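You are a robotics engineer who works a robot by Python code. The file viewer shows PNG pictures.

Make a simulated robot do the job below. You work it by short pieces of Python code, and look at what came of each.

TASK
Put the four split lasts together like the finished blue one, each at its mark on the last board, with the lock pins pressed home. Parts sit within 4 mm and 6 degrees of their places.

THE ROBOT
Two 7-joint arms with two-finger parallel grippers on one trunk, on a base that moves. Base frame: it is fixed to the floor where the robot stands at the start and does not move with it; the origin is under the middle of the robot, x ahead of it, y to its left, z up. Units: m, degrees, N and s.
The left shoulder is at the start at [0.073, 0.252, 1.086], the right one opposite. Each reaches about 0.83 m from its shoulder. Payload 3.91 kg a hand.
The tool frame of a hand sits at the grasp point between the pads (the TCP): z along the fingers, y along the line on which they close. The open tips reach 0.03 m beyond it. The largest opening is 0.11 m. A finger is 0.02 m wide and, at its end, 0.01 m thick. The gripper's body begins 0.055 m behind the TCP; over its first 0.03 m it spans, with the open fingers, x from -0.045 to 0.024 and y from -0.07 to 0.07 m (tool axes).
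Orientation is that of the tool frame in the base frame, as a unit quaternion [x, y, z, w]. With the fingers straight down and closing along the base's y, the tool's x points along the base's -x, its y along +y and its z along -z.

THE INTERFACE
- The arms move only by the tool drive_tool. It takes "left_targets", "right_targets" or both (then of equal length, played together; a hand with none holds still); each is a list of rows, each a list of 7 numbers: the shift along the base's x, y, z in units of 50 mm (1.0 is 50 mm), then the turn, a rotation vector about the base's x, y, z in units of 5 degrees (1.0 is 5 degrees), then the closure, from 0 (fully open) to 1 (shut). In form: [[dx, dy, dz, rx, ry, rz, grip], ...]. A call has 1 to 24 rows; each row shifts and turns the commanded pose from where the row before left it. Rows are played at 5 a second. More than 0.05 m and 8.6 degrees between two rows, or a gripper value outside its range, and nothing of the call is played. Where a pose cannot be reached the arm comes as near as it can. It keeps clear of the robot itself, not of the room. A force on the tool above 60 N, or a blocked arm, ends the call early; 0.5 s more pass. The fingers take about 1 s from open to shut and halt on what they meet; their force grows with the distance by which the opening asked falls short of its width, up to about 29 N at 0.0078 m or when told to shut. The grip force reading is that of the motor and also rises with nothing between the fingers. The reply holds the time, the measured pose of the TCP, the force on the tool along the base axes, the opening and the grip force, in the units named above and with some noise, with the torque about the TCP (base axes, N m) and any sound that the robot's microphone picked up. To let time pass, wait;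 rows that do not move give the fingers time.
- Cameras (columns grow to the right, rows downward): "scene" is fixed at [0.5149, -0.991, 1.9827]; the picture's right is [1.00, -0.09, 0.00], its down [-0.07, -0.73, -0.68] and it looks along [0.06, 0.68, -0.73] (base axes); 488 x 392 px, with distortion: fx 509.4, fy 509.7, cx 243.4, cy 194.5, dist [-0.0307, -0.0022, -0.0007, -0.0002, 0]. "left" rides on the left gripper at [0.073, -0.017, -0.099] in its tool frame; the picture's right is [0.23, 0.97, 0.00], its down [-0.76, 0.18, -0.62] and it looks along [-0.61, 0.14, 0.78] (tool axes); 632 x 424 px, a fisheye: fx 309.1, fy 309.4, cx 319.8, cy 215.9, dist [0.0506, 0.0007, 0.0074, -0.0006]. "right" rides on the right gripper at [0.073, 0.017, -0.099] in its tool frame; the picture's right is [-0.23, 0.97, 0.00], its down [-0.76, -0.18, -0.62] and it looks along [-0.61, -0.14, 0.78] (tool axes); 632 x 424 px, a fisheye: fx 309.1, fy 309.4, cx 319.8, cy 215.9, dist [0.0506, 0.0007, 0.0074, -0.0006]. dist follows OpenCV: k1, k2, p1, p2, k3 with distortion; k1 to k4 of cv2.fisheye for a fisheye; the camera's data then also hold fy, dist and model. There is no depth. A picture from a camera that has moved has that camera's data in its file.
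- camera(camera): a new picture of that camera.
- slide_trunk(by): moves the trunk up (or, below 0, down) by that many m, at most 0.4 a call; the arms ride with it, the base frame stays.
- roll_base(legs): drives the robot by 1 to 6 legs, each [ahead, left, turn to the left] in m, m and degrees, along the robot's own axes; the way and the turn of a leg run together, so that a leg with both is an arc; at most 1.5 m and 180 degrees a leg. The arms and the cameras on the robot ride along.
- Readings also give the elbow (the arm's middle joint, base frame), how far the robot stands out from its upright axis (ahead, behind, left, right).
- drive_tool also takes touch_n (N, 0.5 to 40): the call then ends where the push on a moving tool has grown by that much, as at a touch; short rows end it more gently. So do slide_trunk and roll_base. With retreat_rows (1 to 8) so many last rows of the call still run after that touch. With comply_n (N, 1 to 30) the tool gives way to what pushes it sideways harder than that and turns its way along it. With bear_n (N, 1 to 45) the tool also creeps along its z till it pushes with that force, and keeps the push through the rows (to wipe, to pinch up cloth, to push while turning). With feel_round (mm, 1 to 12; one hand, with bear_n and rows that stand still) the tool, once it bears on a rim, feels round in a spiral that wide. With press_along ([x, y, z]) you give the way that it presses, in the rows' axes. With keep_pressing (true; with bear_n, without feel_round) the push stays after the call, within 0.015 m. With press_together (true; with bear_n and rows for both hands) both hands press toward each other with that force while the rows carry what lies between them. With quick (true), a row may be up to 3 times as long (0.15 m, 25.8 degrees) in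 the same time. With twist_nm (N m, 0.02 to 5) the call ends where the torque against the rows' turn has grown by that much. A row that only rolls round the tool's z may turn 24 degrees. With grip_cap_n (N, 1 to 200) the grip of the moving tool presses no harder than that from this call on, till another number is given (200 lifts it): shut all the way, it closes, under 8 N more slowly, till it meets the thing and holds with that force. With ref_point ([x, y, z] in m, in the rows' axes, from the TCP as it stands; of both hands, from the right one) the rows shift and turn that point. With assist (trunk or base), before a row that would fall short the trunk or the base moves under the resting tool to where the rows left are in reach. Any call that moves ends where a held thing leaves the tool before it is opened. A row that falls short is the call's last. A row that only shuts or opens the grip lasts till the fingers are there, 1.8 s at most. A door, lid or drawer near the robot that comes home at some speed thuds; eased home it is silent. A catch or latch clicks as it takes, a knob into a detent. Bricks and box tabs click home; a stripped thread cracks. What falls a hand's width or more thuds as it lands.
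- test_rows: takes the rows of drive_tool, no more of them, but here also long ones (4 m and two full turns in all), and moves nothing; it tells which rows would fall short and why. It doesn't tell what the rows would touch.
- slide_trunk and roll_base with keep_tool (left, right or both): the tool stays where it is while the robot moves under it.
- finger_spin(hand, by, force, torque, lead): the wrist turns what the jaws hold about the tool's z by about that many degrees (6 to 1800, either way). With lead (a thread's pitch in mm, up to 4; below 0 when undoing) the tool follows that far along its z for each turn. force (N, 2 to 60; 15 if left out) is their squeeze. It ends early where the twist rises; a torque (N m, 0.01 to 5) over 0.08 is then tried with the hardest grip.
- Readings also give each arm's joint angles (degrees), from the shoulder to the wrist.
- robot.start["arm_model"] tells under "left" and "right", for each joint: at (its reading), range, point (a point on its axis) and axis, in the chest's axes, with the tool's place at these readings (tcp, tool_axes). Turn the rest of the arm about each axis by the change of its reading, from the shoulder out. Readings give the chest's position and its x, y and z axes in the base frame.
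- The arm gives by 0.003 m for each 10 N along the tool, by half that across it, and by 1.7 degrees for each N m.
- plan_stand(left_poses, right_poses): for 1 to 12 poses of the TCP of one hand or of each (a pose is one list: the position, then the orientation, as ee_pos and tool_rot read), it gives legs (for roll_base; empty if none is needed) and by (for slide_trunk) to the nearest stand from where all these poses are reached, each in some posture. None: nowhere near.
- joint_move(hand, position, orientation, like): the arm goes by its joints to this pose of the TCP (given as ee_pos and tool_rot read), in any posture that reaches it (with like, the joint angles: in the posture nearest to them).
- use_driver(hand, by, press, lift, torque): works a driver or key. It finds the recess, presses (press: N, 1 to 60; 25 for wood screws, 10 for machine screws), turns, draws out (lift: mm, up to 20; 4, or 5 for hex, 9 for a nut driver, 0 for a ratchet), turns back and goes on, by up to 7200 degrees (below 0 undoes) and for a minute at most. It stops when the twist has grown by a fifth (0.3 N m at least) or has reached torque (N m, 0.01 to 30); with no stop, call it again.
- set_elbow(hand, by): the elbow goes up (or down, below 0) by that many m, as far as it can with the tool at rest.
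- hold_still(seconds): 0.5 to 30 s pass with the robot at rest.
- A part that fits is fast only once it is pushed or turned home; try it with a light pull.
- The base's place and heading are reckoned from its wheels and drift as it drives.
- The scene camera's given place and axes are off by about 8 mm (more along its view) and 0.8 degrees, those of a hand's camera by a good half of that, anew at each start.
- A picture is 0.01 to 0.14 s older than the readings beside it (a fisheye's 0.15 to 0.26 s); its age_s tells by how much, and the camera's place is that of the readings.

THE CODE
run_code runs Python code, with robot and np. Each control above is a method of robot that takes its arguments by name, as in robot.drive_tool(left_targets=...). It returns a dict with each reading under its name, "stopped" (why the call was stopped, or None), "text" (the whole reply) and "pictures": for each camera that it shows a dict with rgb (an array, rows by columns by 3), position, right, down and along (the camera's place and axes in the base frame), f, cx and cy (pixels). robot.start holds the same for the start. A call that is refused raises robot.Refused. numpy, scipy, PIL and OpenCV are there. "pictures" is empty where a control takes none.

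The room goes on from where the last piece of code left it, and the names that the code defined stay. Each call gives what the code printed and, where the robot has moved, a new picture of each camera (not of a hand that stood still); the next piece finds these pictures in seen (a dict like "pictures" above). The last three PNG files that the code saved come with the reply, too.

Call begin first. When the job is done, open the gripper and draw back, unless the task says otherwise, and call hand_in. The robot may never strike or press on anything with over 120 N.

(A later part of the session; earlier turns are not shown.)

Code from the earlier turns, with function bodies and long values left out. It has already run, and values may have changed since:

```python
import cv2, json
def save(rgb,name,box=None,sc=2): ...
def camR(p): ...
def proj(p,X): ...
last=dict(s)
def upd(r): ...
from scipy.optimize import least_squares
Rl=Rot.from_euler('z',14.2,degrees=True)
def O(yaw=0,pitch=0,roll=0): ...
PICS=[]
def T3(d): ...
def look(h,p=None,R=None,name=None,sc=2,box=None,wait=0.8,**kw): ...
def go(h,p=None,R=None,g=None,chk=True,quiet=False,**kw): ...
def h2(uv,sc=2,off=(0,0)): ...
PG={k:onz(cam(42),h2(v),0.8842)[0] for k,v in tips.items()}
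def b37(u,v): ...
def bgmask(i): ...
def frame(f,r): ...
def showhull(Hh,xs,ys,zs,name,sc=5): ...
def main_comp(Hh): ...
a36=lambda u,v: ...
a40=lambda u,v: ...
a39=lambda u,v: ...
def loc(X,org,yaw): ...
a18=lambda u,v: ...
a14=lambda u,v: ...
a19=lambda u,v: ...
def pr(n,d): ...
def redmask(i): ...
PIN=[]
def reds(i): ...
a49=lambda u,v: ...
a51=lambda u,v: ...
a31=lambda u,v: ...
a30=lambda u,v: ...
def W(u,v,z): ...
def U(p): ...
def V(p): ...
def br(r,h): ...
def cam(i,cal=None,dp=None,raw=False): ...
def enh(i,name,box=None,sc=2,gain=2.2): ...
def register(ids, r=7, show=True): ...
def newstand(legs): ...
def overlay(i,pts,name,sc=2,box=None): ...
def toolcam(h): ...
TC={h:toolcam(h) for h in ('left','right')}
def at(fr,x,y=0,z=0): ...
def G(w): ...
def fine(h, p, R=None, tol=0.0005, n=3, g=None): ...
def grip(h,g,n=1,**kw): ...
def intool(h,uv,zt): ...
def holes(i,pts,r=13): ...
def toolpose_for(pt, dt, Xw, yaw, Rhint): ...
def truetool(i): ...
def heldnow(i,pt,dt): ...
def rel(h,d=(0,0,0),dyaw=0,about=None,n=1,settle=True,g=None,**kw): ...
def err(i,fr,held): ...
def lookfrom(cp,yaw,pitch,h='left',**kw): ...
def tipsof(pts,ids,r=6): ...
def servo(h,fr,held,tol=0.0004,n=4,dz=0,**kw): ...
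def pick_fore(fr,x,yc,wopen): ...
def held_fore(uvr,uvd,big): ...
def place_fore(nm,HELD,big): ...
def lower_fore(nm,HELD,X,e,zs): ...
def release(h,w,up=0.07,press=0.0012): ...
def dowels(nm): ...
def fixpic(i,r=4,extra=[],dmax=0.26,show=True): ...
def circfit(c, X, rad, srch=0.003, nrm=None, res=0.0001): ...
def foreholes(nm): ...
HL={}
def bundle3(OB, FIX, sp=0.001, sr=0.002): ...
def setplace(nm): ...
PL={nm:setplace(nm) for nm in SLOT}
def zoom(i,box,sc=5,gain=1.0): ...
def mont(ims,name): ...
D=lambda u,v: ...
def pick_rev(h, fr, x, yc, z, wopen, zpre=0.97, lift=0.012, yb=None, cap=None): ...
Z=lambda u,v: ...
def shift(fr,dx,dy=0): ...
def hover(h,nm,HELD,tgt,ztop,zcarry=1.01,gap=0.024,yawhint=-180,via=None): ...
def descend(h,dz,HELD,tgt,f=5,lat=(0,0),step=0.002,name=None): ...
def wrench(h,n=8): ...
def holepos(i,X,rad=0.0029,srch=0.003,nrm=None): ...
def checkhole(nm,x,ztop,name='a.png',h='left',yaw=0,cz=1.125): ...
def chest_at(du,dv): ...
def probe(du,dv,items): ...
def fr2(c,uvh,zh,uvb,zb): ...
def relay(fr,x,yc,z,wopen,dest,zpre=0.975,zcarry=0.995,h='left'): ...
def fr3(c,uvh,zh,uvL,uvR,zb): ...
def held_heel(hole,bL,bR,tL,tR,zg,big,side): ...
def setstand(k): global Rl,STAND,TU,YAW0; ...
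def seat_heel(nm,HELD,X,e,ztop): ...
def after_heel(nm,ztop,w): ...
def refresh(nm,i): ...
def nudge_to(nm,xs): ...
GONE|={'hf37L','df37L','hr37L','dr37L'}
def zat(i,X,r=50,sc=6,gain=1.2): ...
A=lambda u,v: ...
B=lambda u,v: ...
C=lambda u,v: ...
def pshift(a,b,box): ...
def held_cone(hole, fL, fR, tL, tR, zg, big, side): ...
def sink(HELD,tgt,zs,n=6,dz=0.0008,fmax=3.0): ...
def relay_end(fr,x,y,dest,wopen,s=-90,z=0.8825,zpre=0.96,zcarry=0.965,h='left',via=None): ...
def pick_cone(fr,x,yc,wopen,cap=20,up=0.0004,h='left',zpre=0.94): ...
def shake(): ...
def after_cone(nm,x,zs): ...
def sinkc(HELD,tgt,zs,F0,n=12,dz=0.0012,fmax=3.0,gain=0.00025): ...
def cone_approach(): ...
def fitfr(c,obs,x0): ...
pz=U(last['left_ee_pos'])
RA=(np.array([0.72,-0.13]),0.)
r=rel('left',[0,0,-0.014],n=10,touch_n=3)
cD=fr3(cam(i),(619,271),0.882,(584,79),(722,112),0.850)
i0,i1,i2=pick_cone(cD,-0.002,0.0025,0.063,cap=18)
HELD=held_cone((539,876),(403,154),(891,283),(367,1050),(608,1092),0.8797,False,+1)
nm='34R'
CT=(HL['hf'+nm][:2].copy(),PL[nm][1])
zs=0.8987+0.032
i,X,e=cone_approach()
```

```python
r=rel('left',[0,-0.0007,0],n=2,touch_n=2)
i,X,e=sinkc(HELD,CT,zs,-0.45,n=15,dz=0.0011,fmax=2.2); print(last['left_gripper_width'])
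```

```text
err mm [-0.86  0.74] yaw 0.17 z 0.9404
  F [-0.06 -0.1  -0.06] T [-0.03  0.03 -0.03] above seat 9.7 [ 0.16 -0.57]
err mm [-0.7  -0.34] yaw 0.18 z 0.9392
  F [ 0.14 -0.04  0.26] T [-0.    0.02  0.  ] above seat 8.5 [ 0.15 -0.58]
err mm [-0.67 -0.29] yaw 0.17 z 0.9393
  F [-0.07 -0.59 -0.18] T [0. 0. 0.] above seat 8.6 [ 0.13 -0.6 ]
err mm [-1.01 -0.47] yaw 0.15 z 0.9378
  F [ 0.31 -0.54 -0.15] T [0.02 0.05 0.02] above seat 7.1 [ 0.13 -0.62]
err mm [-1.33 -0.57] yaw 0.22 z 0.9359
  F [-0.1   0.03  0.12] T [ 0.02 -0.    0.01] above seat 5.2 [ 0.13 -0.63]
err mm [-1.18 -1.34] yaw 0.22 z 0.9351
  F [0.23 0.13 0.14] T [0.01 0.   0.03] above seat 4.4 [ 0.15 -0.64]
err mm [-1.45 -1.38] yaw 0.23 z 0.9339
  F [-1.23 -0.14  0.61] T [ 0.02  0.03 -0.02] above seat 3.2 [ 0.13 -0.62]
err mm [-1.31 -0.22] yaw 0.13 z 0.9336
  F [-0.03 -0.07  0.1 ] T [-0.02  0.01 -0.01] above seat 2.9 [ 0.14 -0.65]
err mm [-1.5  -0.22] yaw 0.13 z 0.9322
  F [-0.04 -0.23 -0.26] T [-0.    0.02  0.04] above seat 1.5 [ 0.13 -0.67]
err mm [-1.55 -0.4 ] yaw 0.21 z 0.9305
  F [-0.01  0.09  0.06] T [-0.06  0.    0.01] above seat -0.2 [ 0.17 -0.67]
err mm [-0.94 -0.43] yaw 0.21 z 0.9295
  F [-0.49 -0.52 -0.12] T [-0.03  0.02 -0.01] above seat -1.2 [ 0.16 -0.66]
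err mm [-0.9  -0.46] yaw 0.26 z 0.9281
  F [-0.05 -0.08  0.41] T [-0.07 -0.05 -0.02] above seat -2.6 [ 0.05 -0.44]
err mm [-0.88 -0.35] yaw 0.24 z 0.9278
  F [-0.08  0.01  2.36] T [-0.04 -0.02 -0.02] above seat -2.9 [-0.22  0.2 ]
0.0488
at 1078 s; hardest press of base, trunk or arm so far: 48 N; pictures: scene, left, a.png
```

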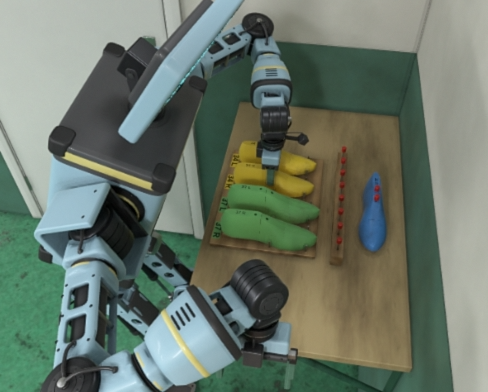

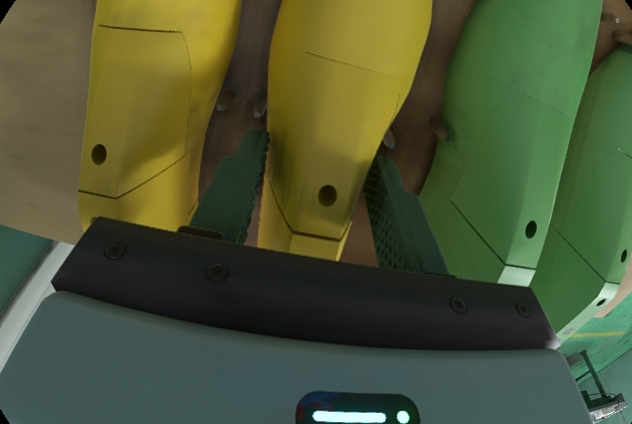

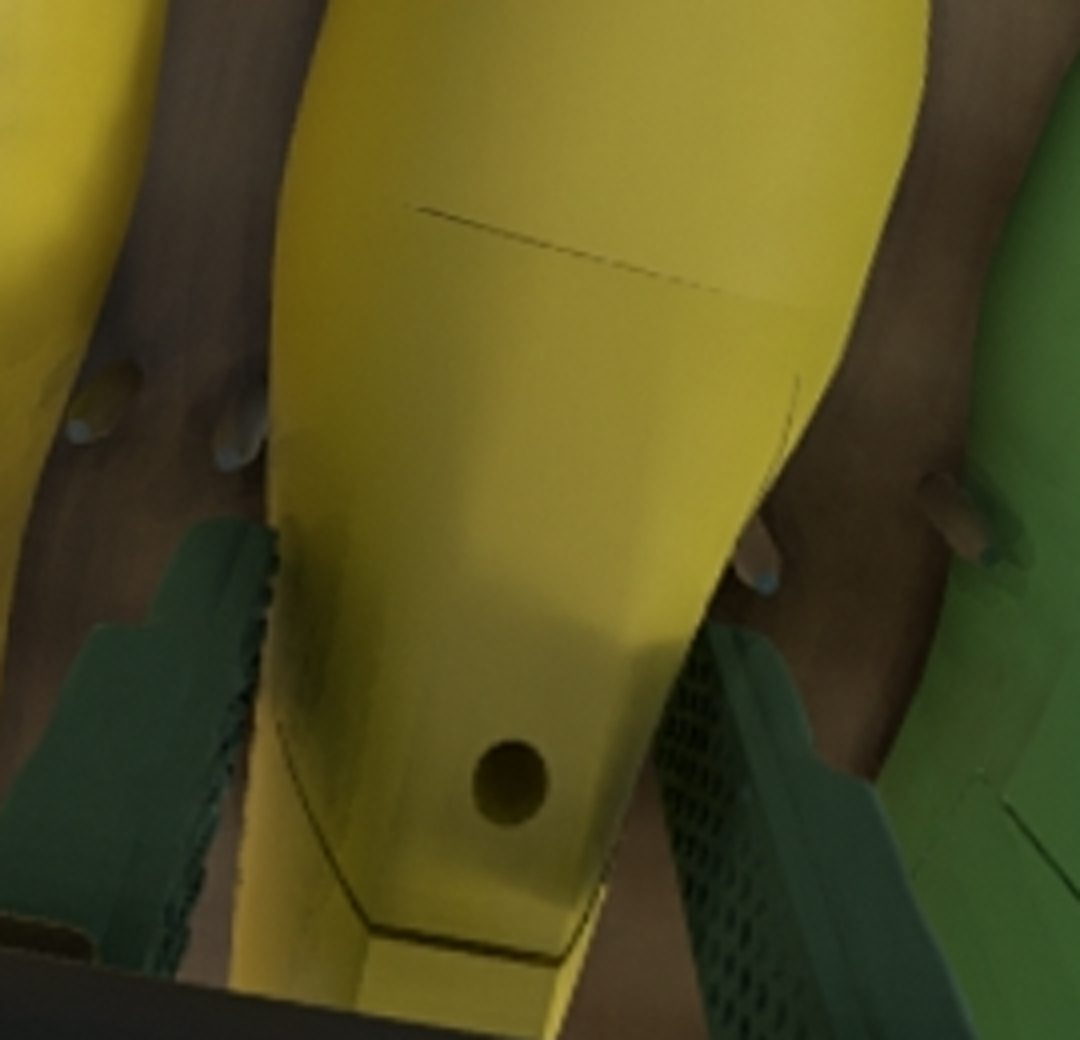

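```python
rel('left',[-0.0003,0,0])
release('left',0.064,up=0.08,press=0)
i=after_cone('34R',0.0278,zs); br(last,'left'); print(PIN)
```

```text
grip w 0.0637 f 0.1 F [ 0.6 -0.3 -0.5]
fix 313 n 11 dp mm [-0.2  0.2 -0.4] deg [-0.01  0.02  0.06] res 0.21
top hole [ 28.8   0.7 930.7] 0.33 0.0034 cam [  29.5   -1.  1123.7]
heel hole [  1.    1.3 942. ] (0.33035042881965637, np.float64(0.0034980000000000002)) was [  1.6   1.4 942. ] cone hole [ 29.7   1.9 930.7]
l uvz [0.6917 0.2247 1.0036] ypr [ 0.4 18.2  0. ] F [ 0.3 -0.2  0.5] T [-0.03 -0.01 -0.04] w 0.0896 gf 0.0 q [ 131   54 -114  119  112  -87   60] elb [0.586 0.479 1.243]
[array([ 0.8571, -0.0161,  0.9262]), array([0.8578, 0.033 , 0.9253]), array([0.8582, 0.0841, 0.9268]), array([0.8587, 0.134 , 0.9269]), array([0.8592, 0.1839, 0.9275]), array([0.8599, 0.2339, 0.927 ]), array([0.8607, 0.284 , 0.9268]), array([0.8614, 0.3341, 0.9261]), array([0.9548, 0.144 , 0.9331]), array([0.9548, 0.1739, 0.9379])]
at 1091 s; hardest press of base, trunk or arm so far: 48 N; pictures: scene, left, a.png
```

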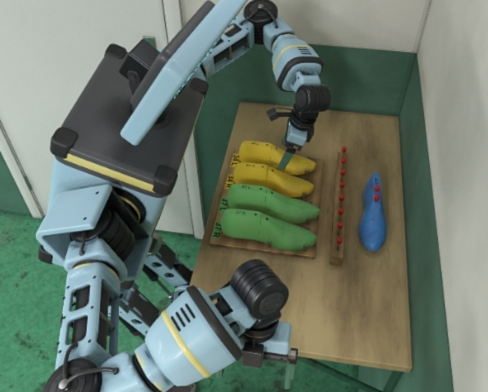

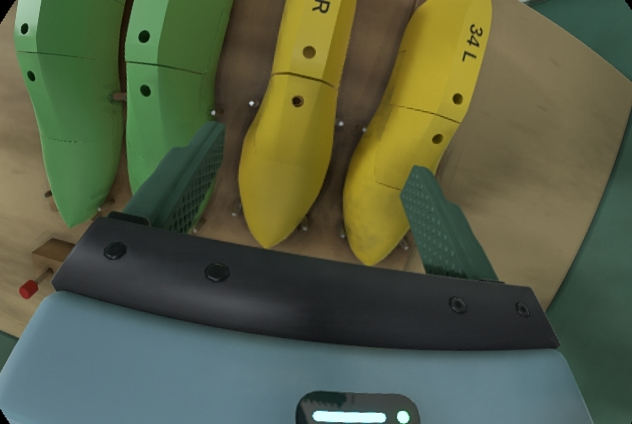

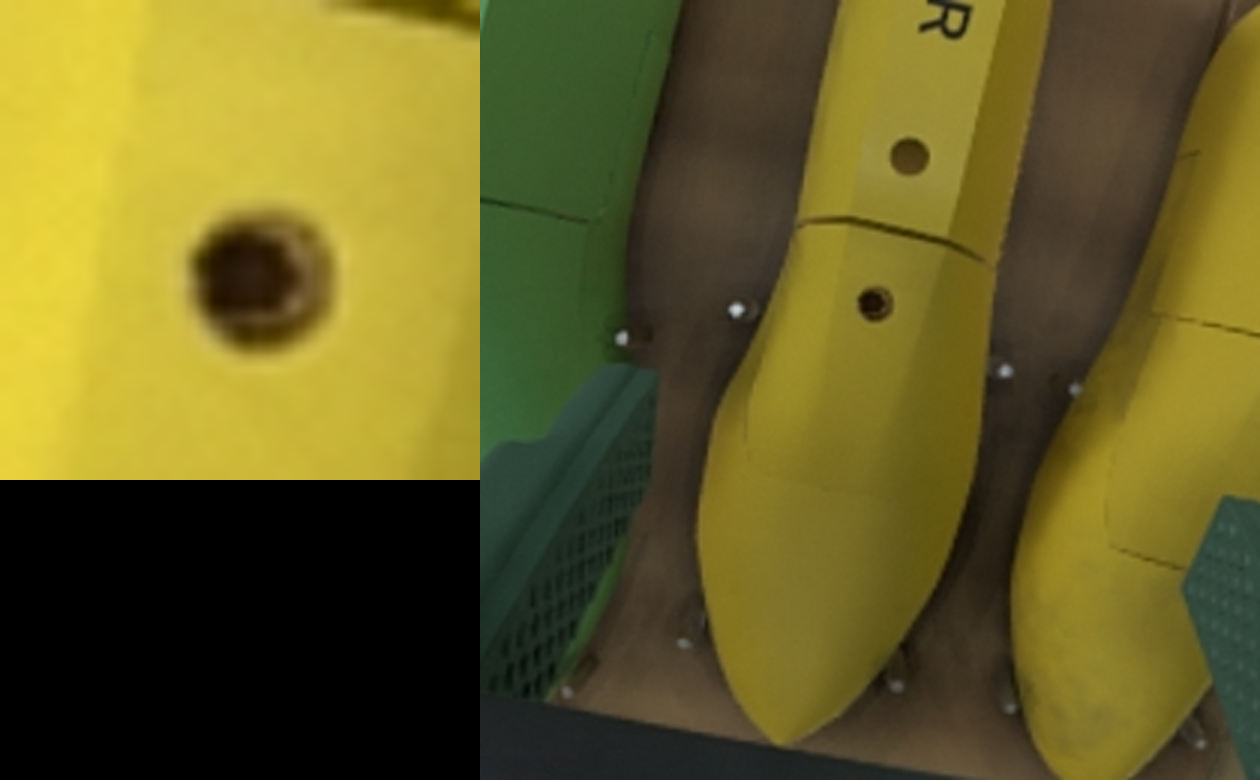

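```python
go('left',(0.75,0.12,1.06),O(-90,0),g=G(0.09),quiet=True)
go('right',(0.72,-0.345,1.12))
r=newstand([[-0.02,-0.13,0]])
ids=[look('left',(0.72,0.07,1.04),O(-90)),look('left',(0.72,0.16,1.03),O(-180)),look('left',(0.76,0.25,1.03),O(0))]
register(ids)
for k in ids: fixpic(k)
overlay(ids[1],list(PG.values())+list(HL.values()),'a.png'); br(last,'left')
```

```text
r uvz [ 0.7195 -0.3438  1.1218] ypr [-90.8 -14.9  -0. ] F [ 0.4 -0.5 -0.4] T [ 0.02 -0.    0.04] w 0.1102 gf 0.0 q [ 140   58 -101  120  -78  107  -30] elb [ 0.545 -0.551  1.272]
None [0.2479, -0.2291, -14.4] chest [ 0.3329 -0.1571  1.1909]
l uvz [ 0.7285 -0.0101  1.0592] ypr [-90.   -0.2  -0.1] F [ 0.1  0.5 -0.2] T [-0.03  0.01  0.  ] w 0.0896 gf 0.0 q [ 130   39 -100  115  104  -86  -16] elb [0.618 0.28  1.264]
stand 4 (np.float64(14.181367037237735), array([-0.0002,  0.0004,  0.    ])) n 21 median px 0.63
fix 314 n 2 dp mm [1.1 1.  0.1] deg [ 0.02 -0.02  0.01] res 0.34
fix 315 n 3 dp mm [-0.4 -0.5  0.1] deg [-0.02  0.01 -0.02] res 0.07
fix 316 n 2 dp mm [0.4 0.8 0. ] deg [ 0.03 -0.01 -0.  ] res 0.18
l uvz [0.7586 0.2523 1.0293] ypr [-0.1  0.2 -0.1] F [ 0.  -0.2  0.1] T [-0.01  0.04  0.04] w 0.0896 gf 0.2 q [ 125   70 -104  105   95  -89   34] elb [0.487 0.398 1.222]
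at 1111 s; hardest press of base, trunk or arm so far: 48 N; pictures: scene, right, left, a.png
```

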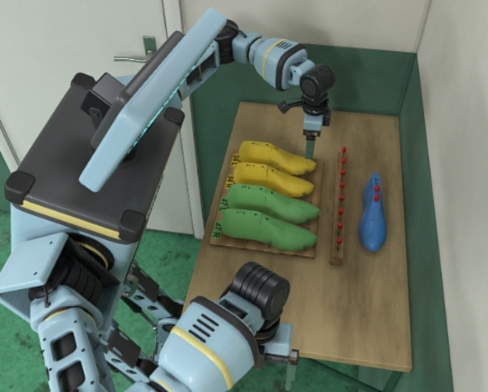

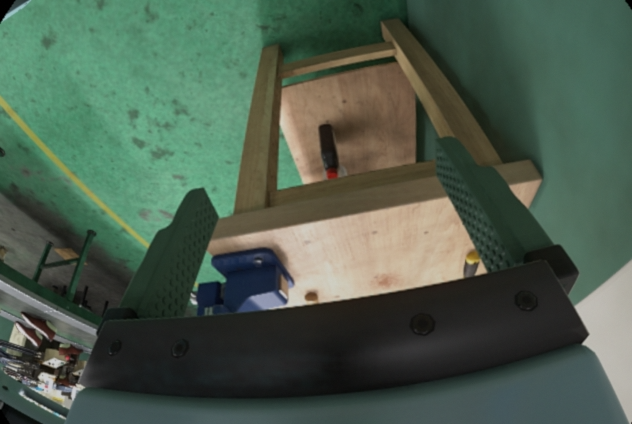

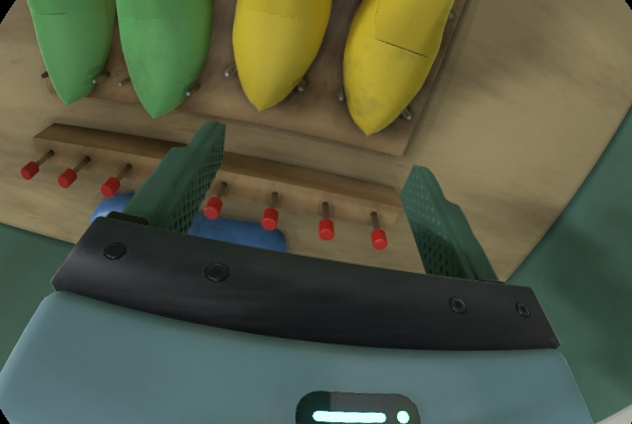

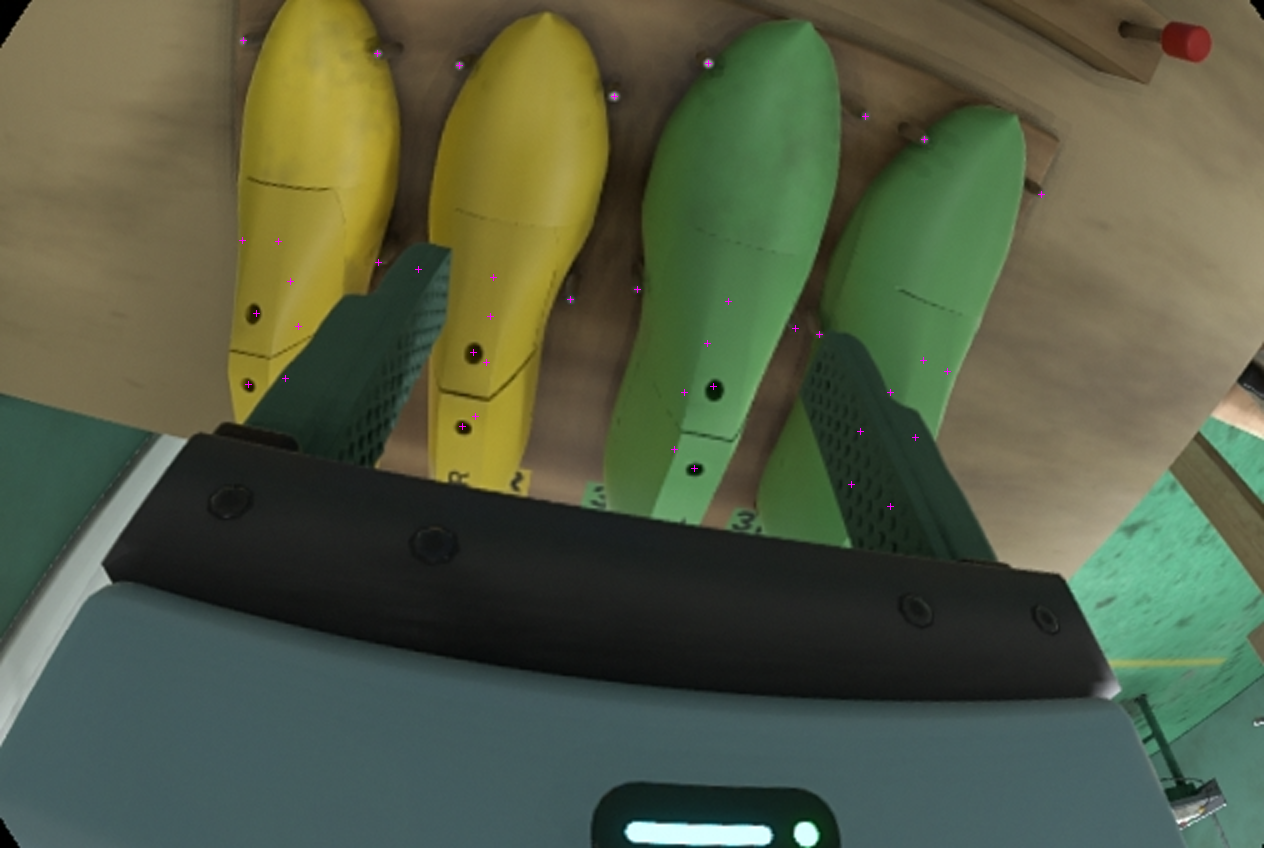

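```python
go('left',(0.82,0.08,1.03),O(-90),g=G(0.032),quiet=True)
pp=PIN[0]
ia=look('left',(pp[0],pp[1]+0.0,0.985),O(-90),g=G(0.032))
ib=look('left',(pp[0],pp[1],0.985),O(-180),g=G(0.032)); br(last,'left')
mont([zoom(k,(220,20,450,260),3,1.2) for k in (ia,ib)],'a.png')
```

```text
l uvz [ 0.8616 -0.016   0.9846] ypr [179.7   0.5  -0.1] F [ 0.2 -0.7 -0.4] T [ 0.   -0.01 -0.02] w 0.0319 gf 0.1 q [ 115   27  -99   83   94  -83 -125] elb [0.66  0.219 1.207]
at 1120 s; hardest press of base, trunk or arm so far: 48 N; pictures: scene, left, a.png
```

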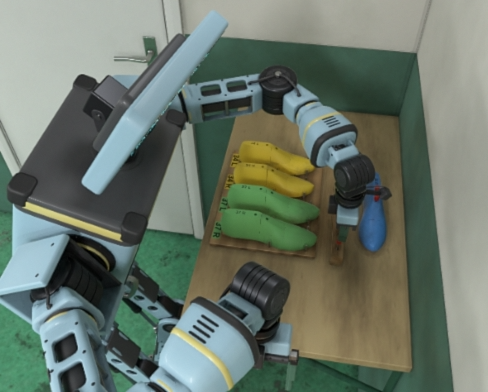

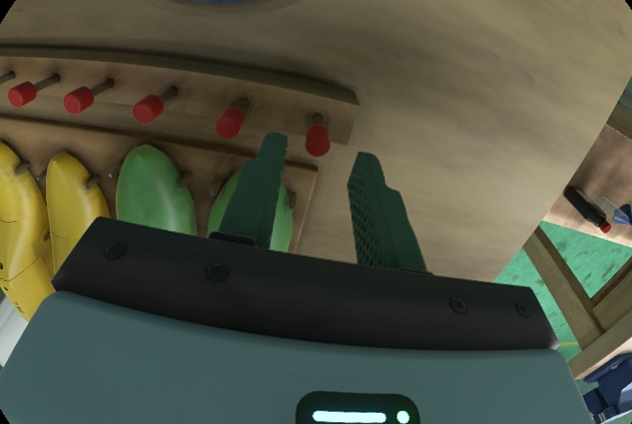

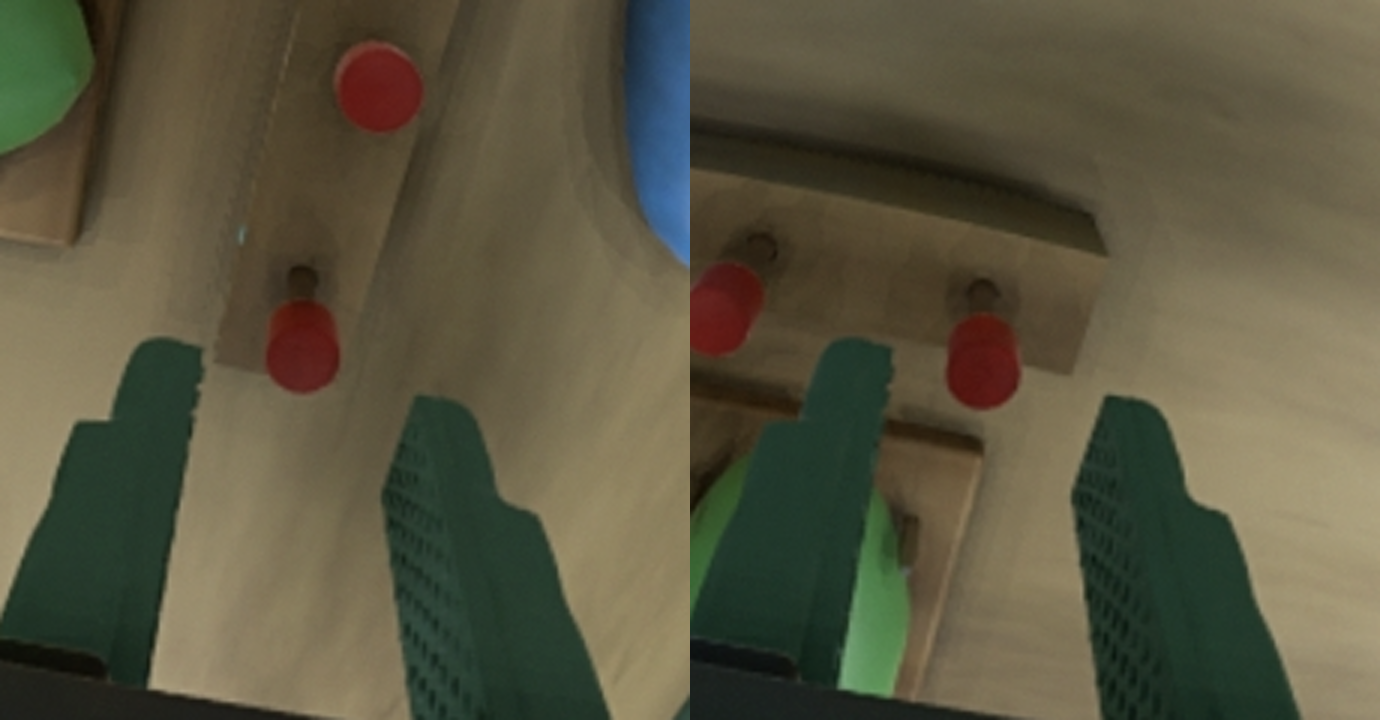

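```python
def redcont(i,uv,R=26,sc=4):
    x0,y0=int(max(0,uv[0]-R)),int(max(0,uv[1]-R)); im=cv2.resize(PICS[i]['rgb'][y0:y0+2*R,x0:x0+2*R],None,fx=sc,fy=sc,interpolation=cv2.INTER_CUBIC).astype(float)
    s=(im[...,0]-im[...,1])/(im[...,0]+im[...,1]+10); top=np.percentile(s[s>0.3],60) if (s>0.3).sum()>20 else None
    if top is None: return None
    m=(s>(top+0.08)/2).astype(np.uint8); cs,_=cv2.findContours(m,cv2.RETR_EXTERNAL,cv2.CHAIN_APPROX_NONE)
    cs=[(c[:,0].astype(float)+.5)/sc-.5+[x0,y0] for c in cs if len(c)>40]
    return min(cs,key=lambda c:np.linalg.norm(c.mean(0)-uv)) if cs else None
TH=np.linspace(0,2*np.pi,40,endpoint=False)
def cylhull(c,x,y,zt,zb,r):
    P=np.array([[x+r*np.cos(t),y+r*np.sin(t),z] for z in (zt,zb) for t in TH]); return cv2.convexHull(proj(c,P).astype(np.float32))
def headfit(ids,X,zt=None,hh=None,r=None,raw=False):
    cs={i:cam(i,raw=raw) if raw else cam(i) for i in ids}; ct={i:redcont(i,proj(cs[i],np.array([X[0],X[1],X[2]-0.007]))[0]) for i in ids}
    ct={i:c[::4] for i,c in ct.items() if c is not None}
    def un(x):
        x=list(x/1000); a=x[:2]; k=2
        out=[]
        for v in (zt,hh,r):
            if v is None: out.append(x[k]); k+=1
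            else: out.append(v)
        return a+out
    def f(x):
        a=un(x); res=[]
        for i in ct:
            H=cylhull(cs[i],a[0],a[1],a[2],a[2]-a[3],a[4]); res+=[cv2.pointPolygonTest(H,(float(p[0]),float(p[1])),True) for p in ct[i]]
        return np.array(res)
    x0=[X[0],X[1]]+([X[2]] if zt is None else [])+([0.014] if hh is None else [])+([0.006] if r is None else [])
    o=least_squares(f,np.array(x0)*1000,diff_step=None,jac=lambda x:np.array([(f(x+d)-f(x-d))/0.1 for d in np.eye(len(x))*0.05]).T,loss='soft_l1',f_scale=0.4)
    return np.array(un(o.x)),round(float(np.sqrt(np.mean(o.fun**2))),2)
for k in (0,1):
    print(headfit([ia,ib],[PIN[k][0],PIN[k][1],0.935]))
    for j in (ia,ib): print('  ',headfit([j],[PIN[k][0],PIN[k][1],0.935],zt=0.935))
print(T3({ia:h2((302,280),3,(220,20)),ib:h2((982-690,294),3,(220,20))}))
```

```text
(array([ 0.8588, -0.0169,  0.9355,  0.0187,  0.0062]), 1.59)
   (array([ 0.8588, -0.0147,  0.935 ,  0.0134,  0.0064]), 0.22)
   (array([ 0.8582, -0.0173,  0.935 ,  0.0146,  0.0062]), 0.16)
(array([0.8591, 0.0333, 0.9336, 0.0126, 0.0067]), 1.8)
   (array([0.8592, 0.0348, 0.935 , 0.0051, 0.0066]), 0.27)
   (array([0.8585, 0.0321, 0.935 , 0.0149, 0.0063]), 0.18)
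(array([ 0.8586, -0.0163,  0.8912]), [[-1.2, 1.4], [-1.3, -1.3]])
at 1120 s; hardest press of base, trunk or arm so far: 48 N; pictures: none, as the robot has not moved
```

```python
def headtool(i,X,zt=0.935):
    # the head's top centre in the tool frame of picture i (raw pose)
    a,res=headfit([i],[X[0],X[1],zt],zt=zt,hh=0.014,r=0.0063,raw=True)
    c=cam(i,raw=True); Rc=np.array([c['right'],c['down'],c['along']]).T; Rt=Rc@camR(TC['left']).T; p=c['position']-Rt@TC['left']['position']
    q=Rt.T@(a[:3]-p); d=a[:3]-(p+Rt@np.array([0,0,q[2]])); print('head in tool',(q*1000).round(1),'res',res,'tilt',(Rt[:2,2]*57.3).round(2)); return a[:3],q,d
def around_pin(k):
    pp=PIN[k]; go('left',(pp[0]+0.001,pp[1],0.985),O(-180),g=G(0.028),quiet=True); fine('left',np.array([pp[0]+0.001,pp[1],0.975]),O(-180),n=2)
    i=look('left',wait=0.5); a,q,d=headtool(i,pp)
    r=rel('left',[d[0],d[1],0]); p=U(last['left_ee_pos'])
    r=rel('left',[0,0,0.9535-p[2]],n=5,touch_n=3)
    if r['stopped']: raise RuntimeError('touched')
    for n in range(3):
        i=look('left',wait=0.5); a,q,d=headtool(i,a)
        if abs(d[0])<0.001 and abs(d[1])<0.0004: break
        if n<2: rel('left',[d[0]*.8,d[1]*.8,0])
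    return i,a,q
i,a,q=around_pin(0); br(last,'left'); save(PICS[i]['rgb'],'a.png',(220,20,450,260),5)
```

```text
head in tool [ 0.8  0.4 39.6] res 0.23 tilt [-0.02 -0.12]
head in tool [ 0.1 -1.4 18.8] res 0.34 tilt [-0.07 -0.1 ]
head in tool [ 0.4 -0.3 18.6] res 0.35 tilt [-0.06 -0.03]
l uvz [ 0.858  -0.0163  0.9542] ypr [179.8  -0.2   0. ] F [-0.3  0.1 -0.3] T [-0.   -0.03  0.01] w 0.0278 gf 0.1 q [ 112   26 -100   82   93  -80 -125] elb [0.66  0.215 1.193]
at 1126 s; hardest press of base, trunk or arm so far: 48 N; pictures: scene, left, a.png
```

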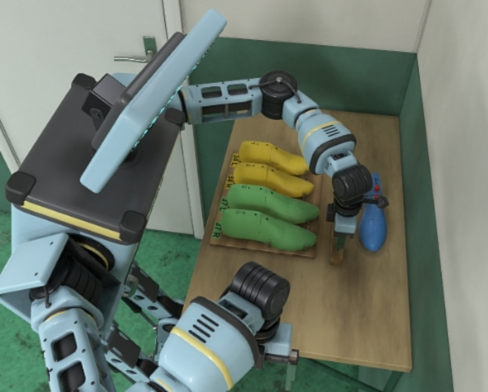

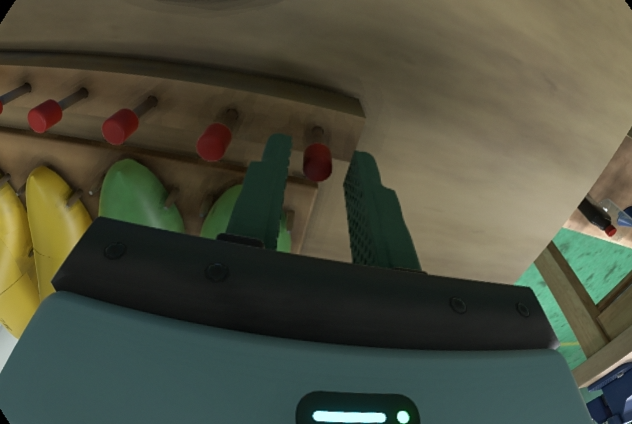

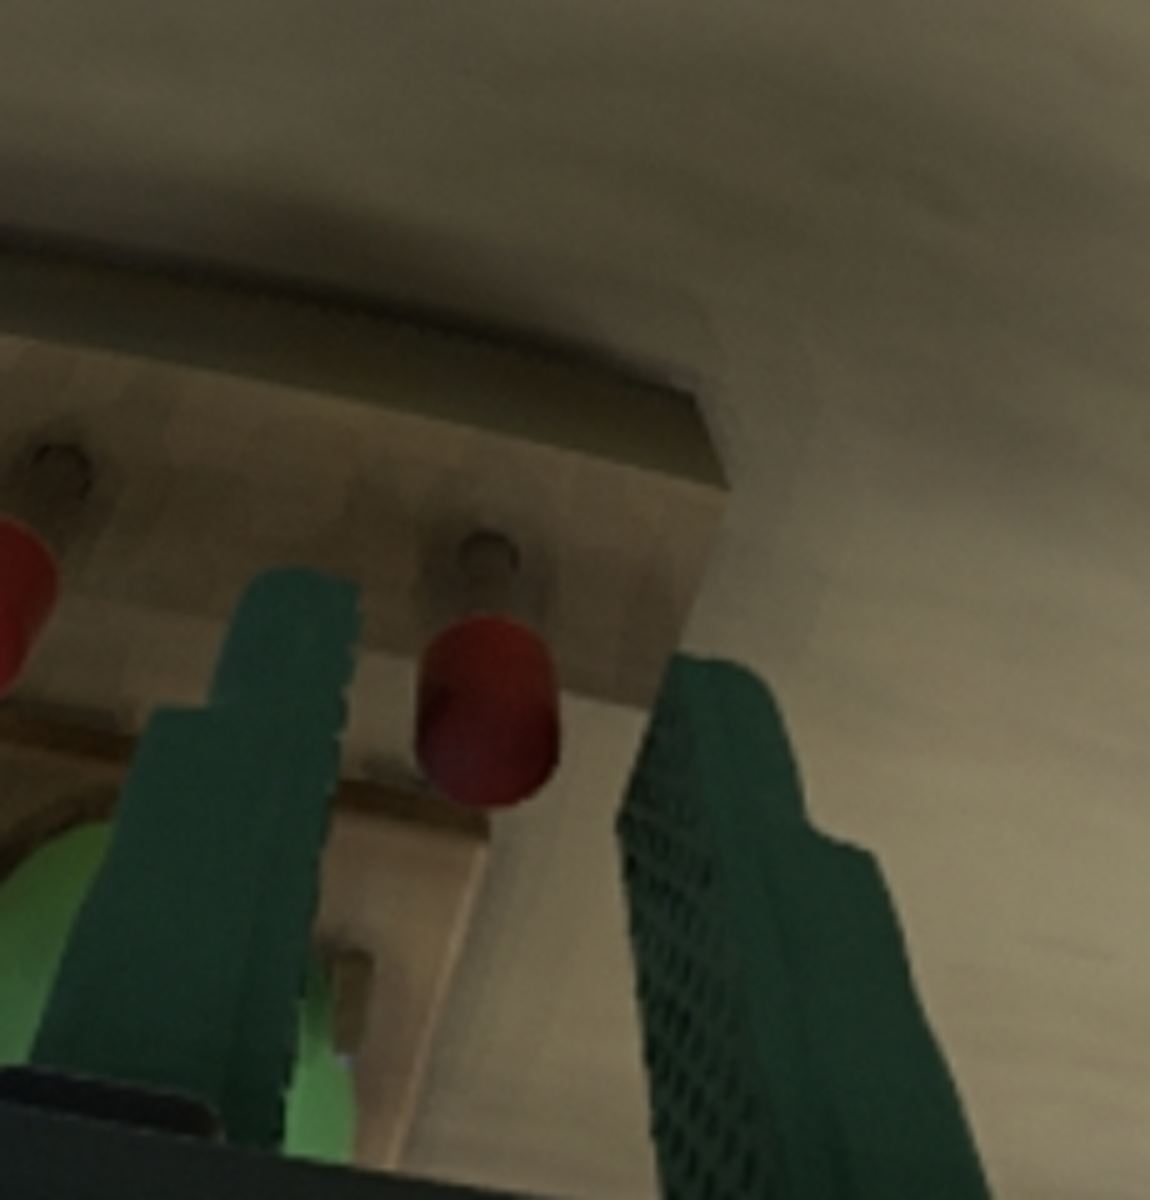

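```python
grip('left',1.0,2,grip_cap_n=25); ig=look('left',wait=0.5); a2,q2,d2=headtool(ig,a); print(V(last['left_mean force']))
ks=[ig]
for dz in (0.02,0.012,0.008,0.008):
    r=rel('left',[0,0,dz],n=int(dz/0.004),touch_n=8); ks.append(look('left',wait=0.5)); print(U(last['left_ee_pos']),V(last['left_mean force']).round(1),last['left_gripper_width'])
    if r['stopped']: break
mont([zoom(k,(290,75,345,195),5,2.0) for k in ks],'a.png')
```

```text
grip w 0.0127 f 20.8 F [-0.6 -0.5  0.5]
head in tool [ 0.5  0.4 18.6] res 1.72 tilt [-0.06 -0.03]
[-0.148   0.0142 -0.09  ]
[ 0.8574 -0.0147  0.9735] [ 0.1 -0.6 -0.2] 0.0127
[ 0.8591 -0.0163  0.9845] [-0.   0.  -0.9] 0.0127
[ 0.8589 -0.0152  0.9923] [ 0.1  0.2 -0.3] 0.0127
[ 0.8587 -0.0154  1.001 ] [ 0.1  0.1 -0.3] 0.0127
at 1134 s; hardest press of base, trunk or arm so far: 48 N; pictures: scene, left, a.png
```

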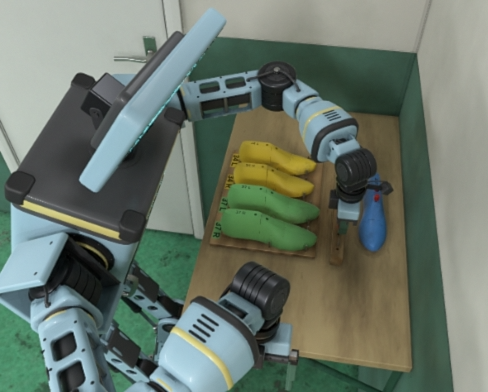

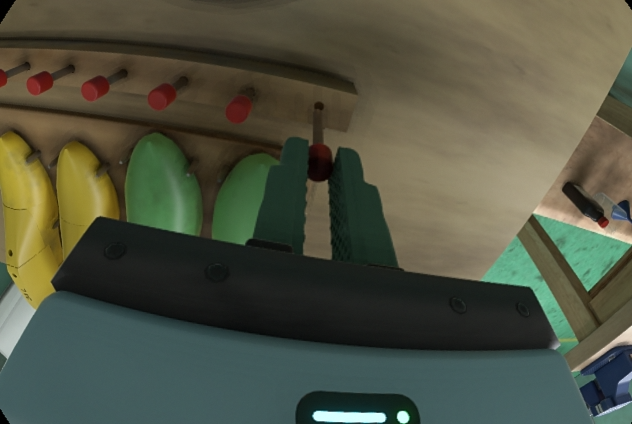

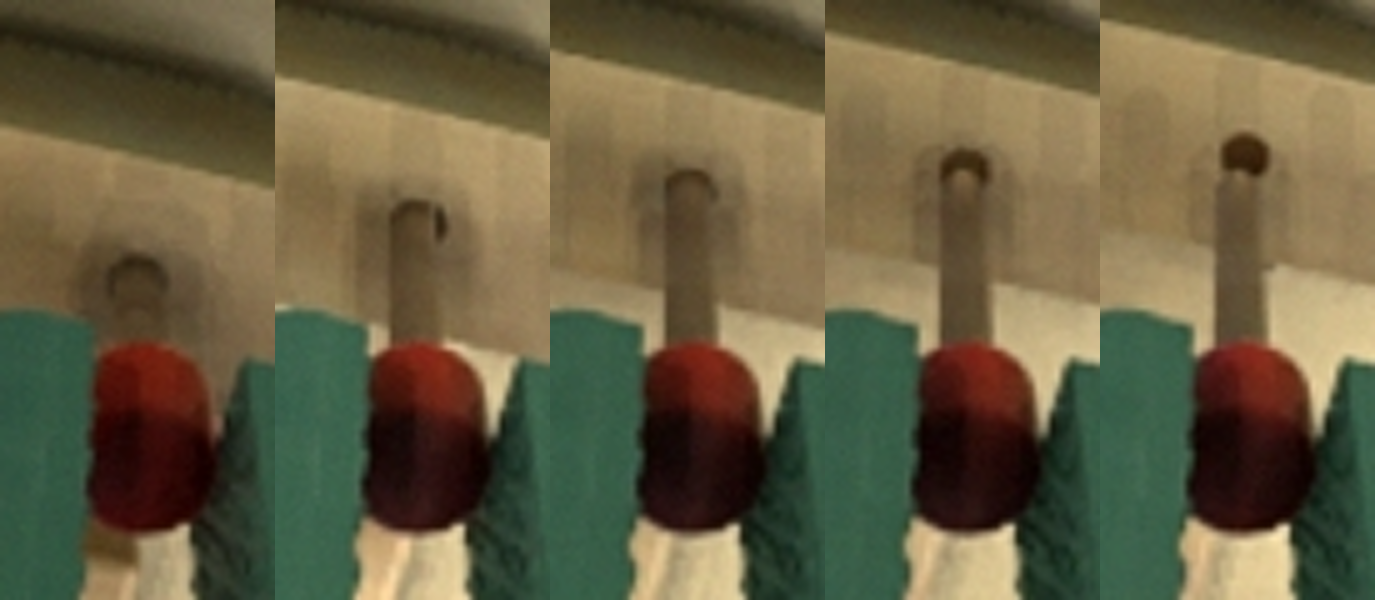

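```python
def tooltr(i,raw=True):
    c=cam(i,raw=True) if raw else cam(i); Rc=np.array([c['right'],c['down'],c['along']]).T; Rt=Rc@camR(TC['left']).T; return c['position']-Rt@TC['left']['position'],Rt
for k in ks[3:]:
    t=circfit(cam(k,raw=True),np.array([0.8586,-0.0165,0.892]),0.0031); p,Rt=tooltr(k); print(t,(Rt.T@(t[0]-p)*1000).round(1))
TIP=np.array([0.0003,0.0002,0.1005])
def tipat(Xw,yaw=-180): 
    R=O(yaw); return np.array(Xw)-(Rl*R).apply(TIP),R
H=HL['th37R']; p,R=tipat(H+[0,0,0.02])
go('left',(0.85,-0.016,p[2]),step=0.025,quiet=True)
go('left',p,R,step=0.025,quiet=True); p,R=tipat(H+[0.0,0,0.008]); fine('left',p,R,n=2)
i=look('left',wait=0.6); fixpic(i); br(last,'left')
mont([zoom(i,(290,75,345,195),8,1.6),zoom(i,(200,0,440,240),4,1.2)],'a.png')
```

```text
(array([ 0.8601, -0.0173,  0.892 ]), 0.1848422884941101, np.float64(0.0034720000000000003)) [  0.3  -0.3 100.7]
(array([ 0.8597, -0.016 ,  0.892 ]), 0.27432796359062195, np.float64(0.0031)) [  0.5   0.5 109.1]
fixpic: too few 0
l uvz [0.6334 0.0225 1.0578] ypr [179.9   0.1   0.1] F [ 1.  -0.2  0.3] T [ 0.02 -0.   -0.02] w 0.0127 gf 20.2 q [125  49 -94 136 102 -88 -94] elb [0.585 0.326 1.251]
at 1139 s; hardest press of base, trunk or arm so far: 48 N; pictures: scene, left, a.png
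```

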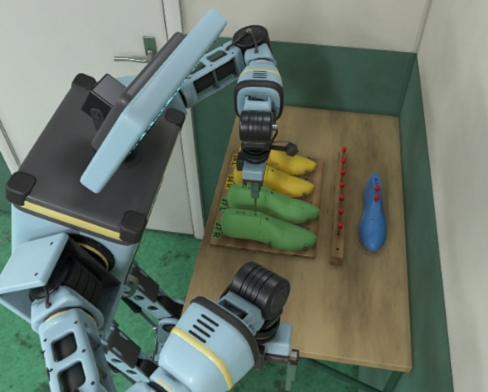

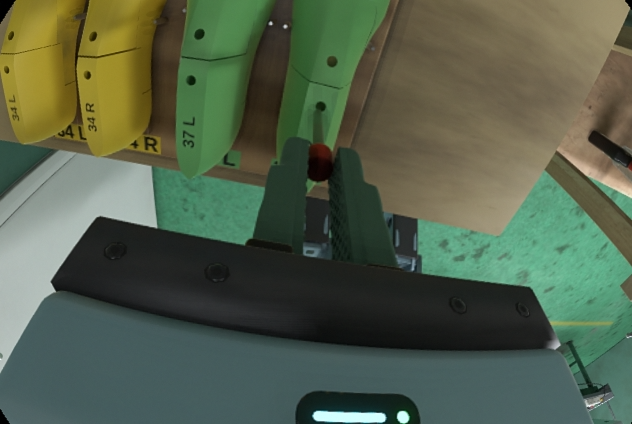

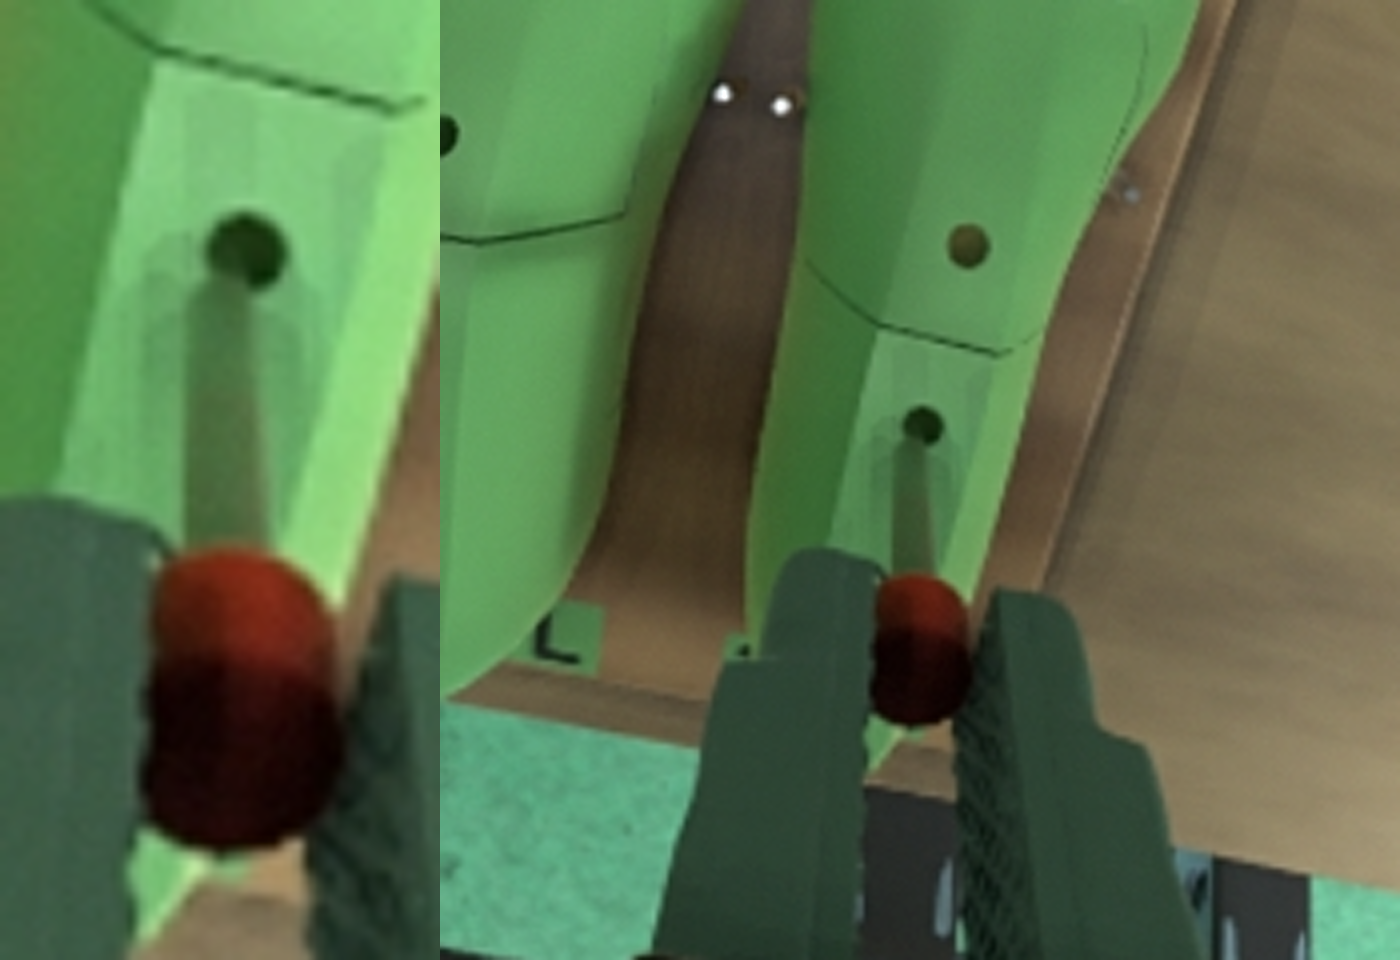

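```python
for uv,z in (((216,300),0.088),((222,450),0.052),((216,268),0.097)): print(z,(intool('left',h2(uv,8,(290,75)),z)*1000).round(1))
def holetool(i,H,nrm=None,rad=0.0033,srch=0.004):
    c=cam(i,raw=True); t=circfit(c,H,rad,srch,nrm); p,Rt=tooltr(i); q=Rt.T@(t[0]-p)
    tipw=p+Rt@TIP; d=t[0]-tipw; print('hole in tool',(q*1000).round(1),'score',round(t[1],2),'r',round(t[2]*1000,1),'move',(d*1000).round(1),'tilt',(Rt[:2,2]*57.3).round(2)); return d,t[0]
d,Hh=holetool(i,H)
print(proj(TC['left'],np.array([[0.0005,-0.0005,z] for z in (0.04,0.06,0.08,0.09,0.1)])))
```

```text
0.088 [ 2.7 -1.4 88. ]
0.052 [ 4.8 -1.4 52. ]
0.097 [ 2.3 -1.3 97. ]
hole in tool [  0.5   1.8 109. ] score 0.29 r 3.3 move [ 0.2 -1.6 -8.5] tilt [ 0.04 -0.2 ]
[[316.9642 147.8645]
 [317.0446 132.4215]
 [317.1136 119.8202]
 [317.1444 114.3603]
 [317.173  109.3691]]
at 1139 s; hardest press of base, trunk or arm so far: 48 N; pictures: none, as the robot has not moved
```

```python
TIP=np.array([0.0004,-0.0007,0.1005])
def align(H,nrm=None,gap=0.005,n=4,i=None,tol=0.0004):
    for k in range(n+1):
        if i is None or k: i=look('left',wait=0.5)
        d,Hh=holetool(i,H,nrm)
        if (np.linalg.norm(d[:2])<tol and abs(d[2]+gap)<0.0025) or k==n: break
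        rel('left',[d[0]*.85,d[1]*.85,d[2]+gap if abs(d[2]+gap)>0.0015 else 0],n=2)
    return i,d
i,d=align(H,i=i)
r=rel('left',[0,0,d[2]-0.008],n=10,touch_n=2); j=look('left',wait=0.5); br(last,'left'); print(V(last['left_mean force']))
mont([zoom(k,(290,75,345,195),8,1.6) for k in (i,j)],'a.png')
```

```text
hole in tool [  0.5   1.8 109. ] score 0.29 r 3.3 move [ 0.1 -2.5 -8.5] tilt [ 0.04 -0.2 ]
hole in tool [  0.7   0.  103.7] score 0.26 r 3.3 move [ 0.3 -0.8 -3.2] tilt [ 0.12 -0.13]
hole in tool [ -0.2   0.3 104.9] score 0.24 r 3.3 move [-0.6 -1.  -4.4] tilt [ 0.18 -0.08]
hole in tool [  0.5  -0.9 105. ] score 0.27 r 3.3 move [ 0.1  0.2 -4.5] tilt [ 0.03 -0.02]
l uvz [0.6338 0.0195 1.0431] ypr [179.9   0.2   0.1] F [-0.3 -0.2 -0.8] T [-0.01 -0.13  0.01] w 0.0127 gf 19.9 q [124  49 -96 136  99 -86 -93] elb [0.587 0.326 1.248]
[0.9745 0.1844 0.14  ]
at 1146 s; hardest press of base, trunk or arm so far: 48 N; pictures: scene, left, a.png
```

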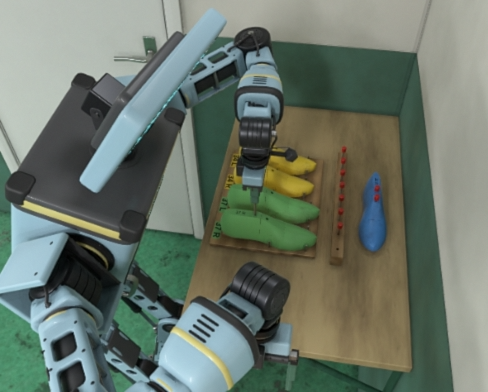

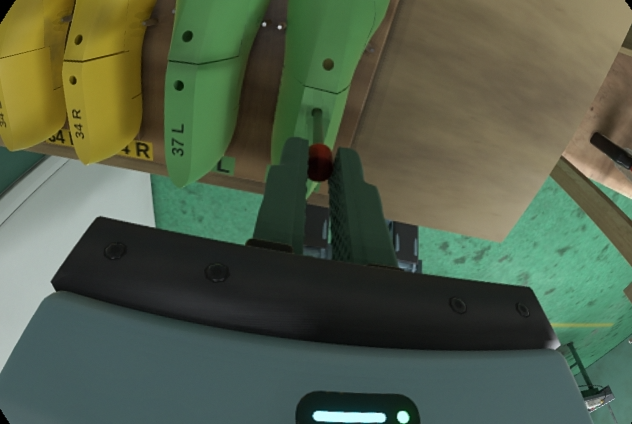

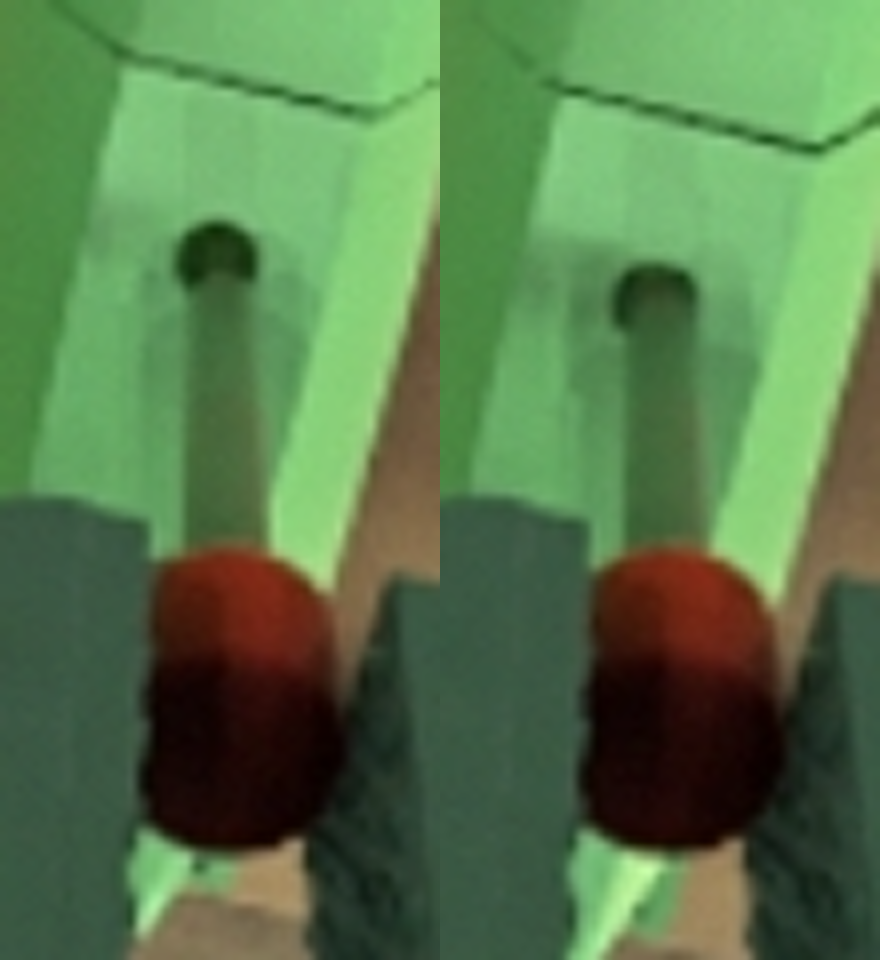

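```python
def sounds(r):
    s=[l for l in r['text'].split('\n') if any(w in l.lower() for w in ('sound','click','heard','thud','crack'))]
    if s: print('   ~~',s)
def feed(zend,step=0.005,f=4,gain=0.00025,fmax=4):
    F=V(last['left_mean force'])
    while True:
        z=U(last['left_ee_pos'])[2]
        if z<zend+0.0007: break
        lat=np.clip(np.where(np.abs(F[:2])>0.45,F[:2]*gain,0),-0.0006,0.0006); dz=min(step,z-zend)
        r=rel('left',[lat[0],lat[1],-dz],n=max(1,int(dz/0.002)),touch_n=f); sounds(r)
        upd(robot.hold_still(seconds=0.5)); F=V(last['left_mean force']); print('z',U(last['left_ee_pos'])[2].round(4),'F',F.round(1),'T',V(last['left_torque']).round(2),'stop' if r['stopped'] else '')
        if r['stopped'] or F[2]>fmax: return False
    return True
ok=feed(0.984); j=look('left',wait=0.5); save(PICS[j]['rgb'],'a.png',(220,20,450,260),4)
```

```text
z 1.0373 F [ 0.5  0.1 -0.3] T [-0.01  0.01 -0.01] 
z 1.0332 F [ 0.5 -0.  -0.2] T [ 0.   -0.02 -0.02] 
z 1.0286 F [-0.1  0.1 -0.3] T [ 0.    0.02 -0.01] 
z 1.0229 F [0.7 0.5 2. ] T [ 0.05 -0.05  0.02] 
z 1.0181 F [0.3 0.3 2.2] T [ 0.01 -0.01 -0.01] 
z 1.0158 F [0.2 0.4 4.6] T [ 0.    0.02 -0.02]
at 1154 s; hardest press of base, trunk or arm so far: 48 N; pictures: scene, left, a.png
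```

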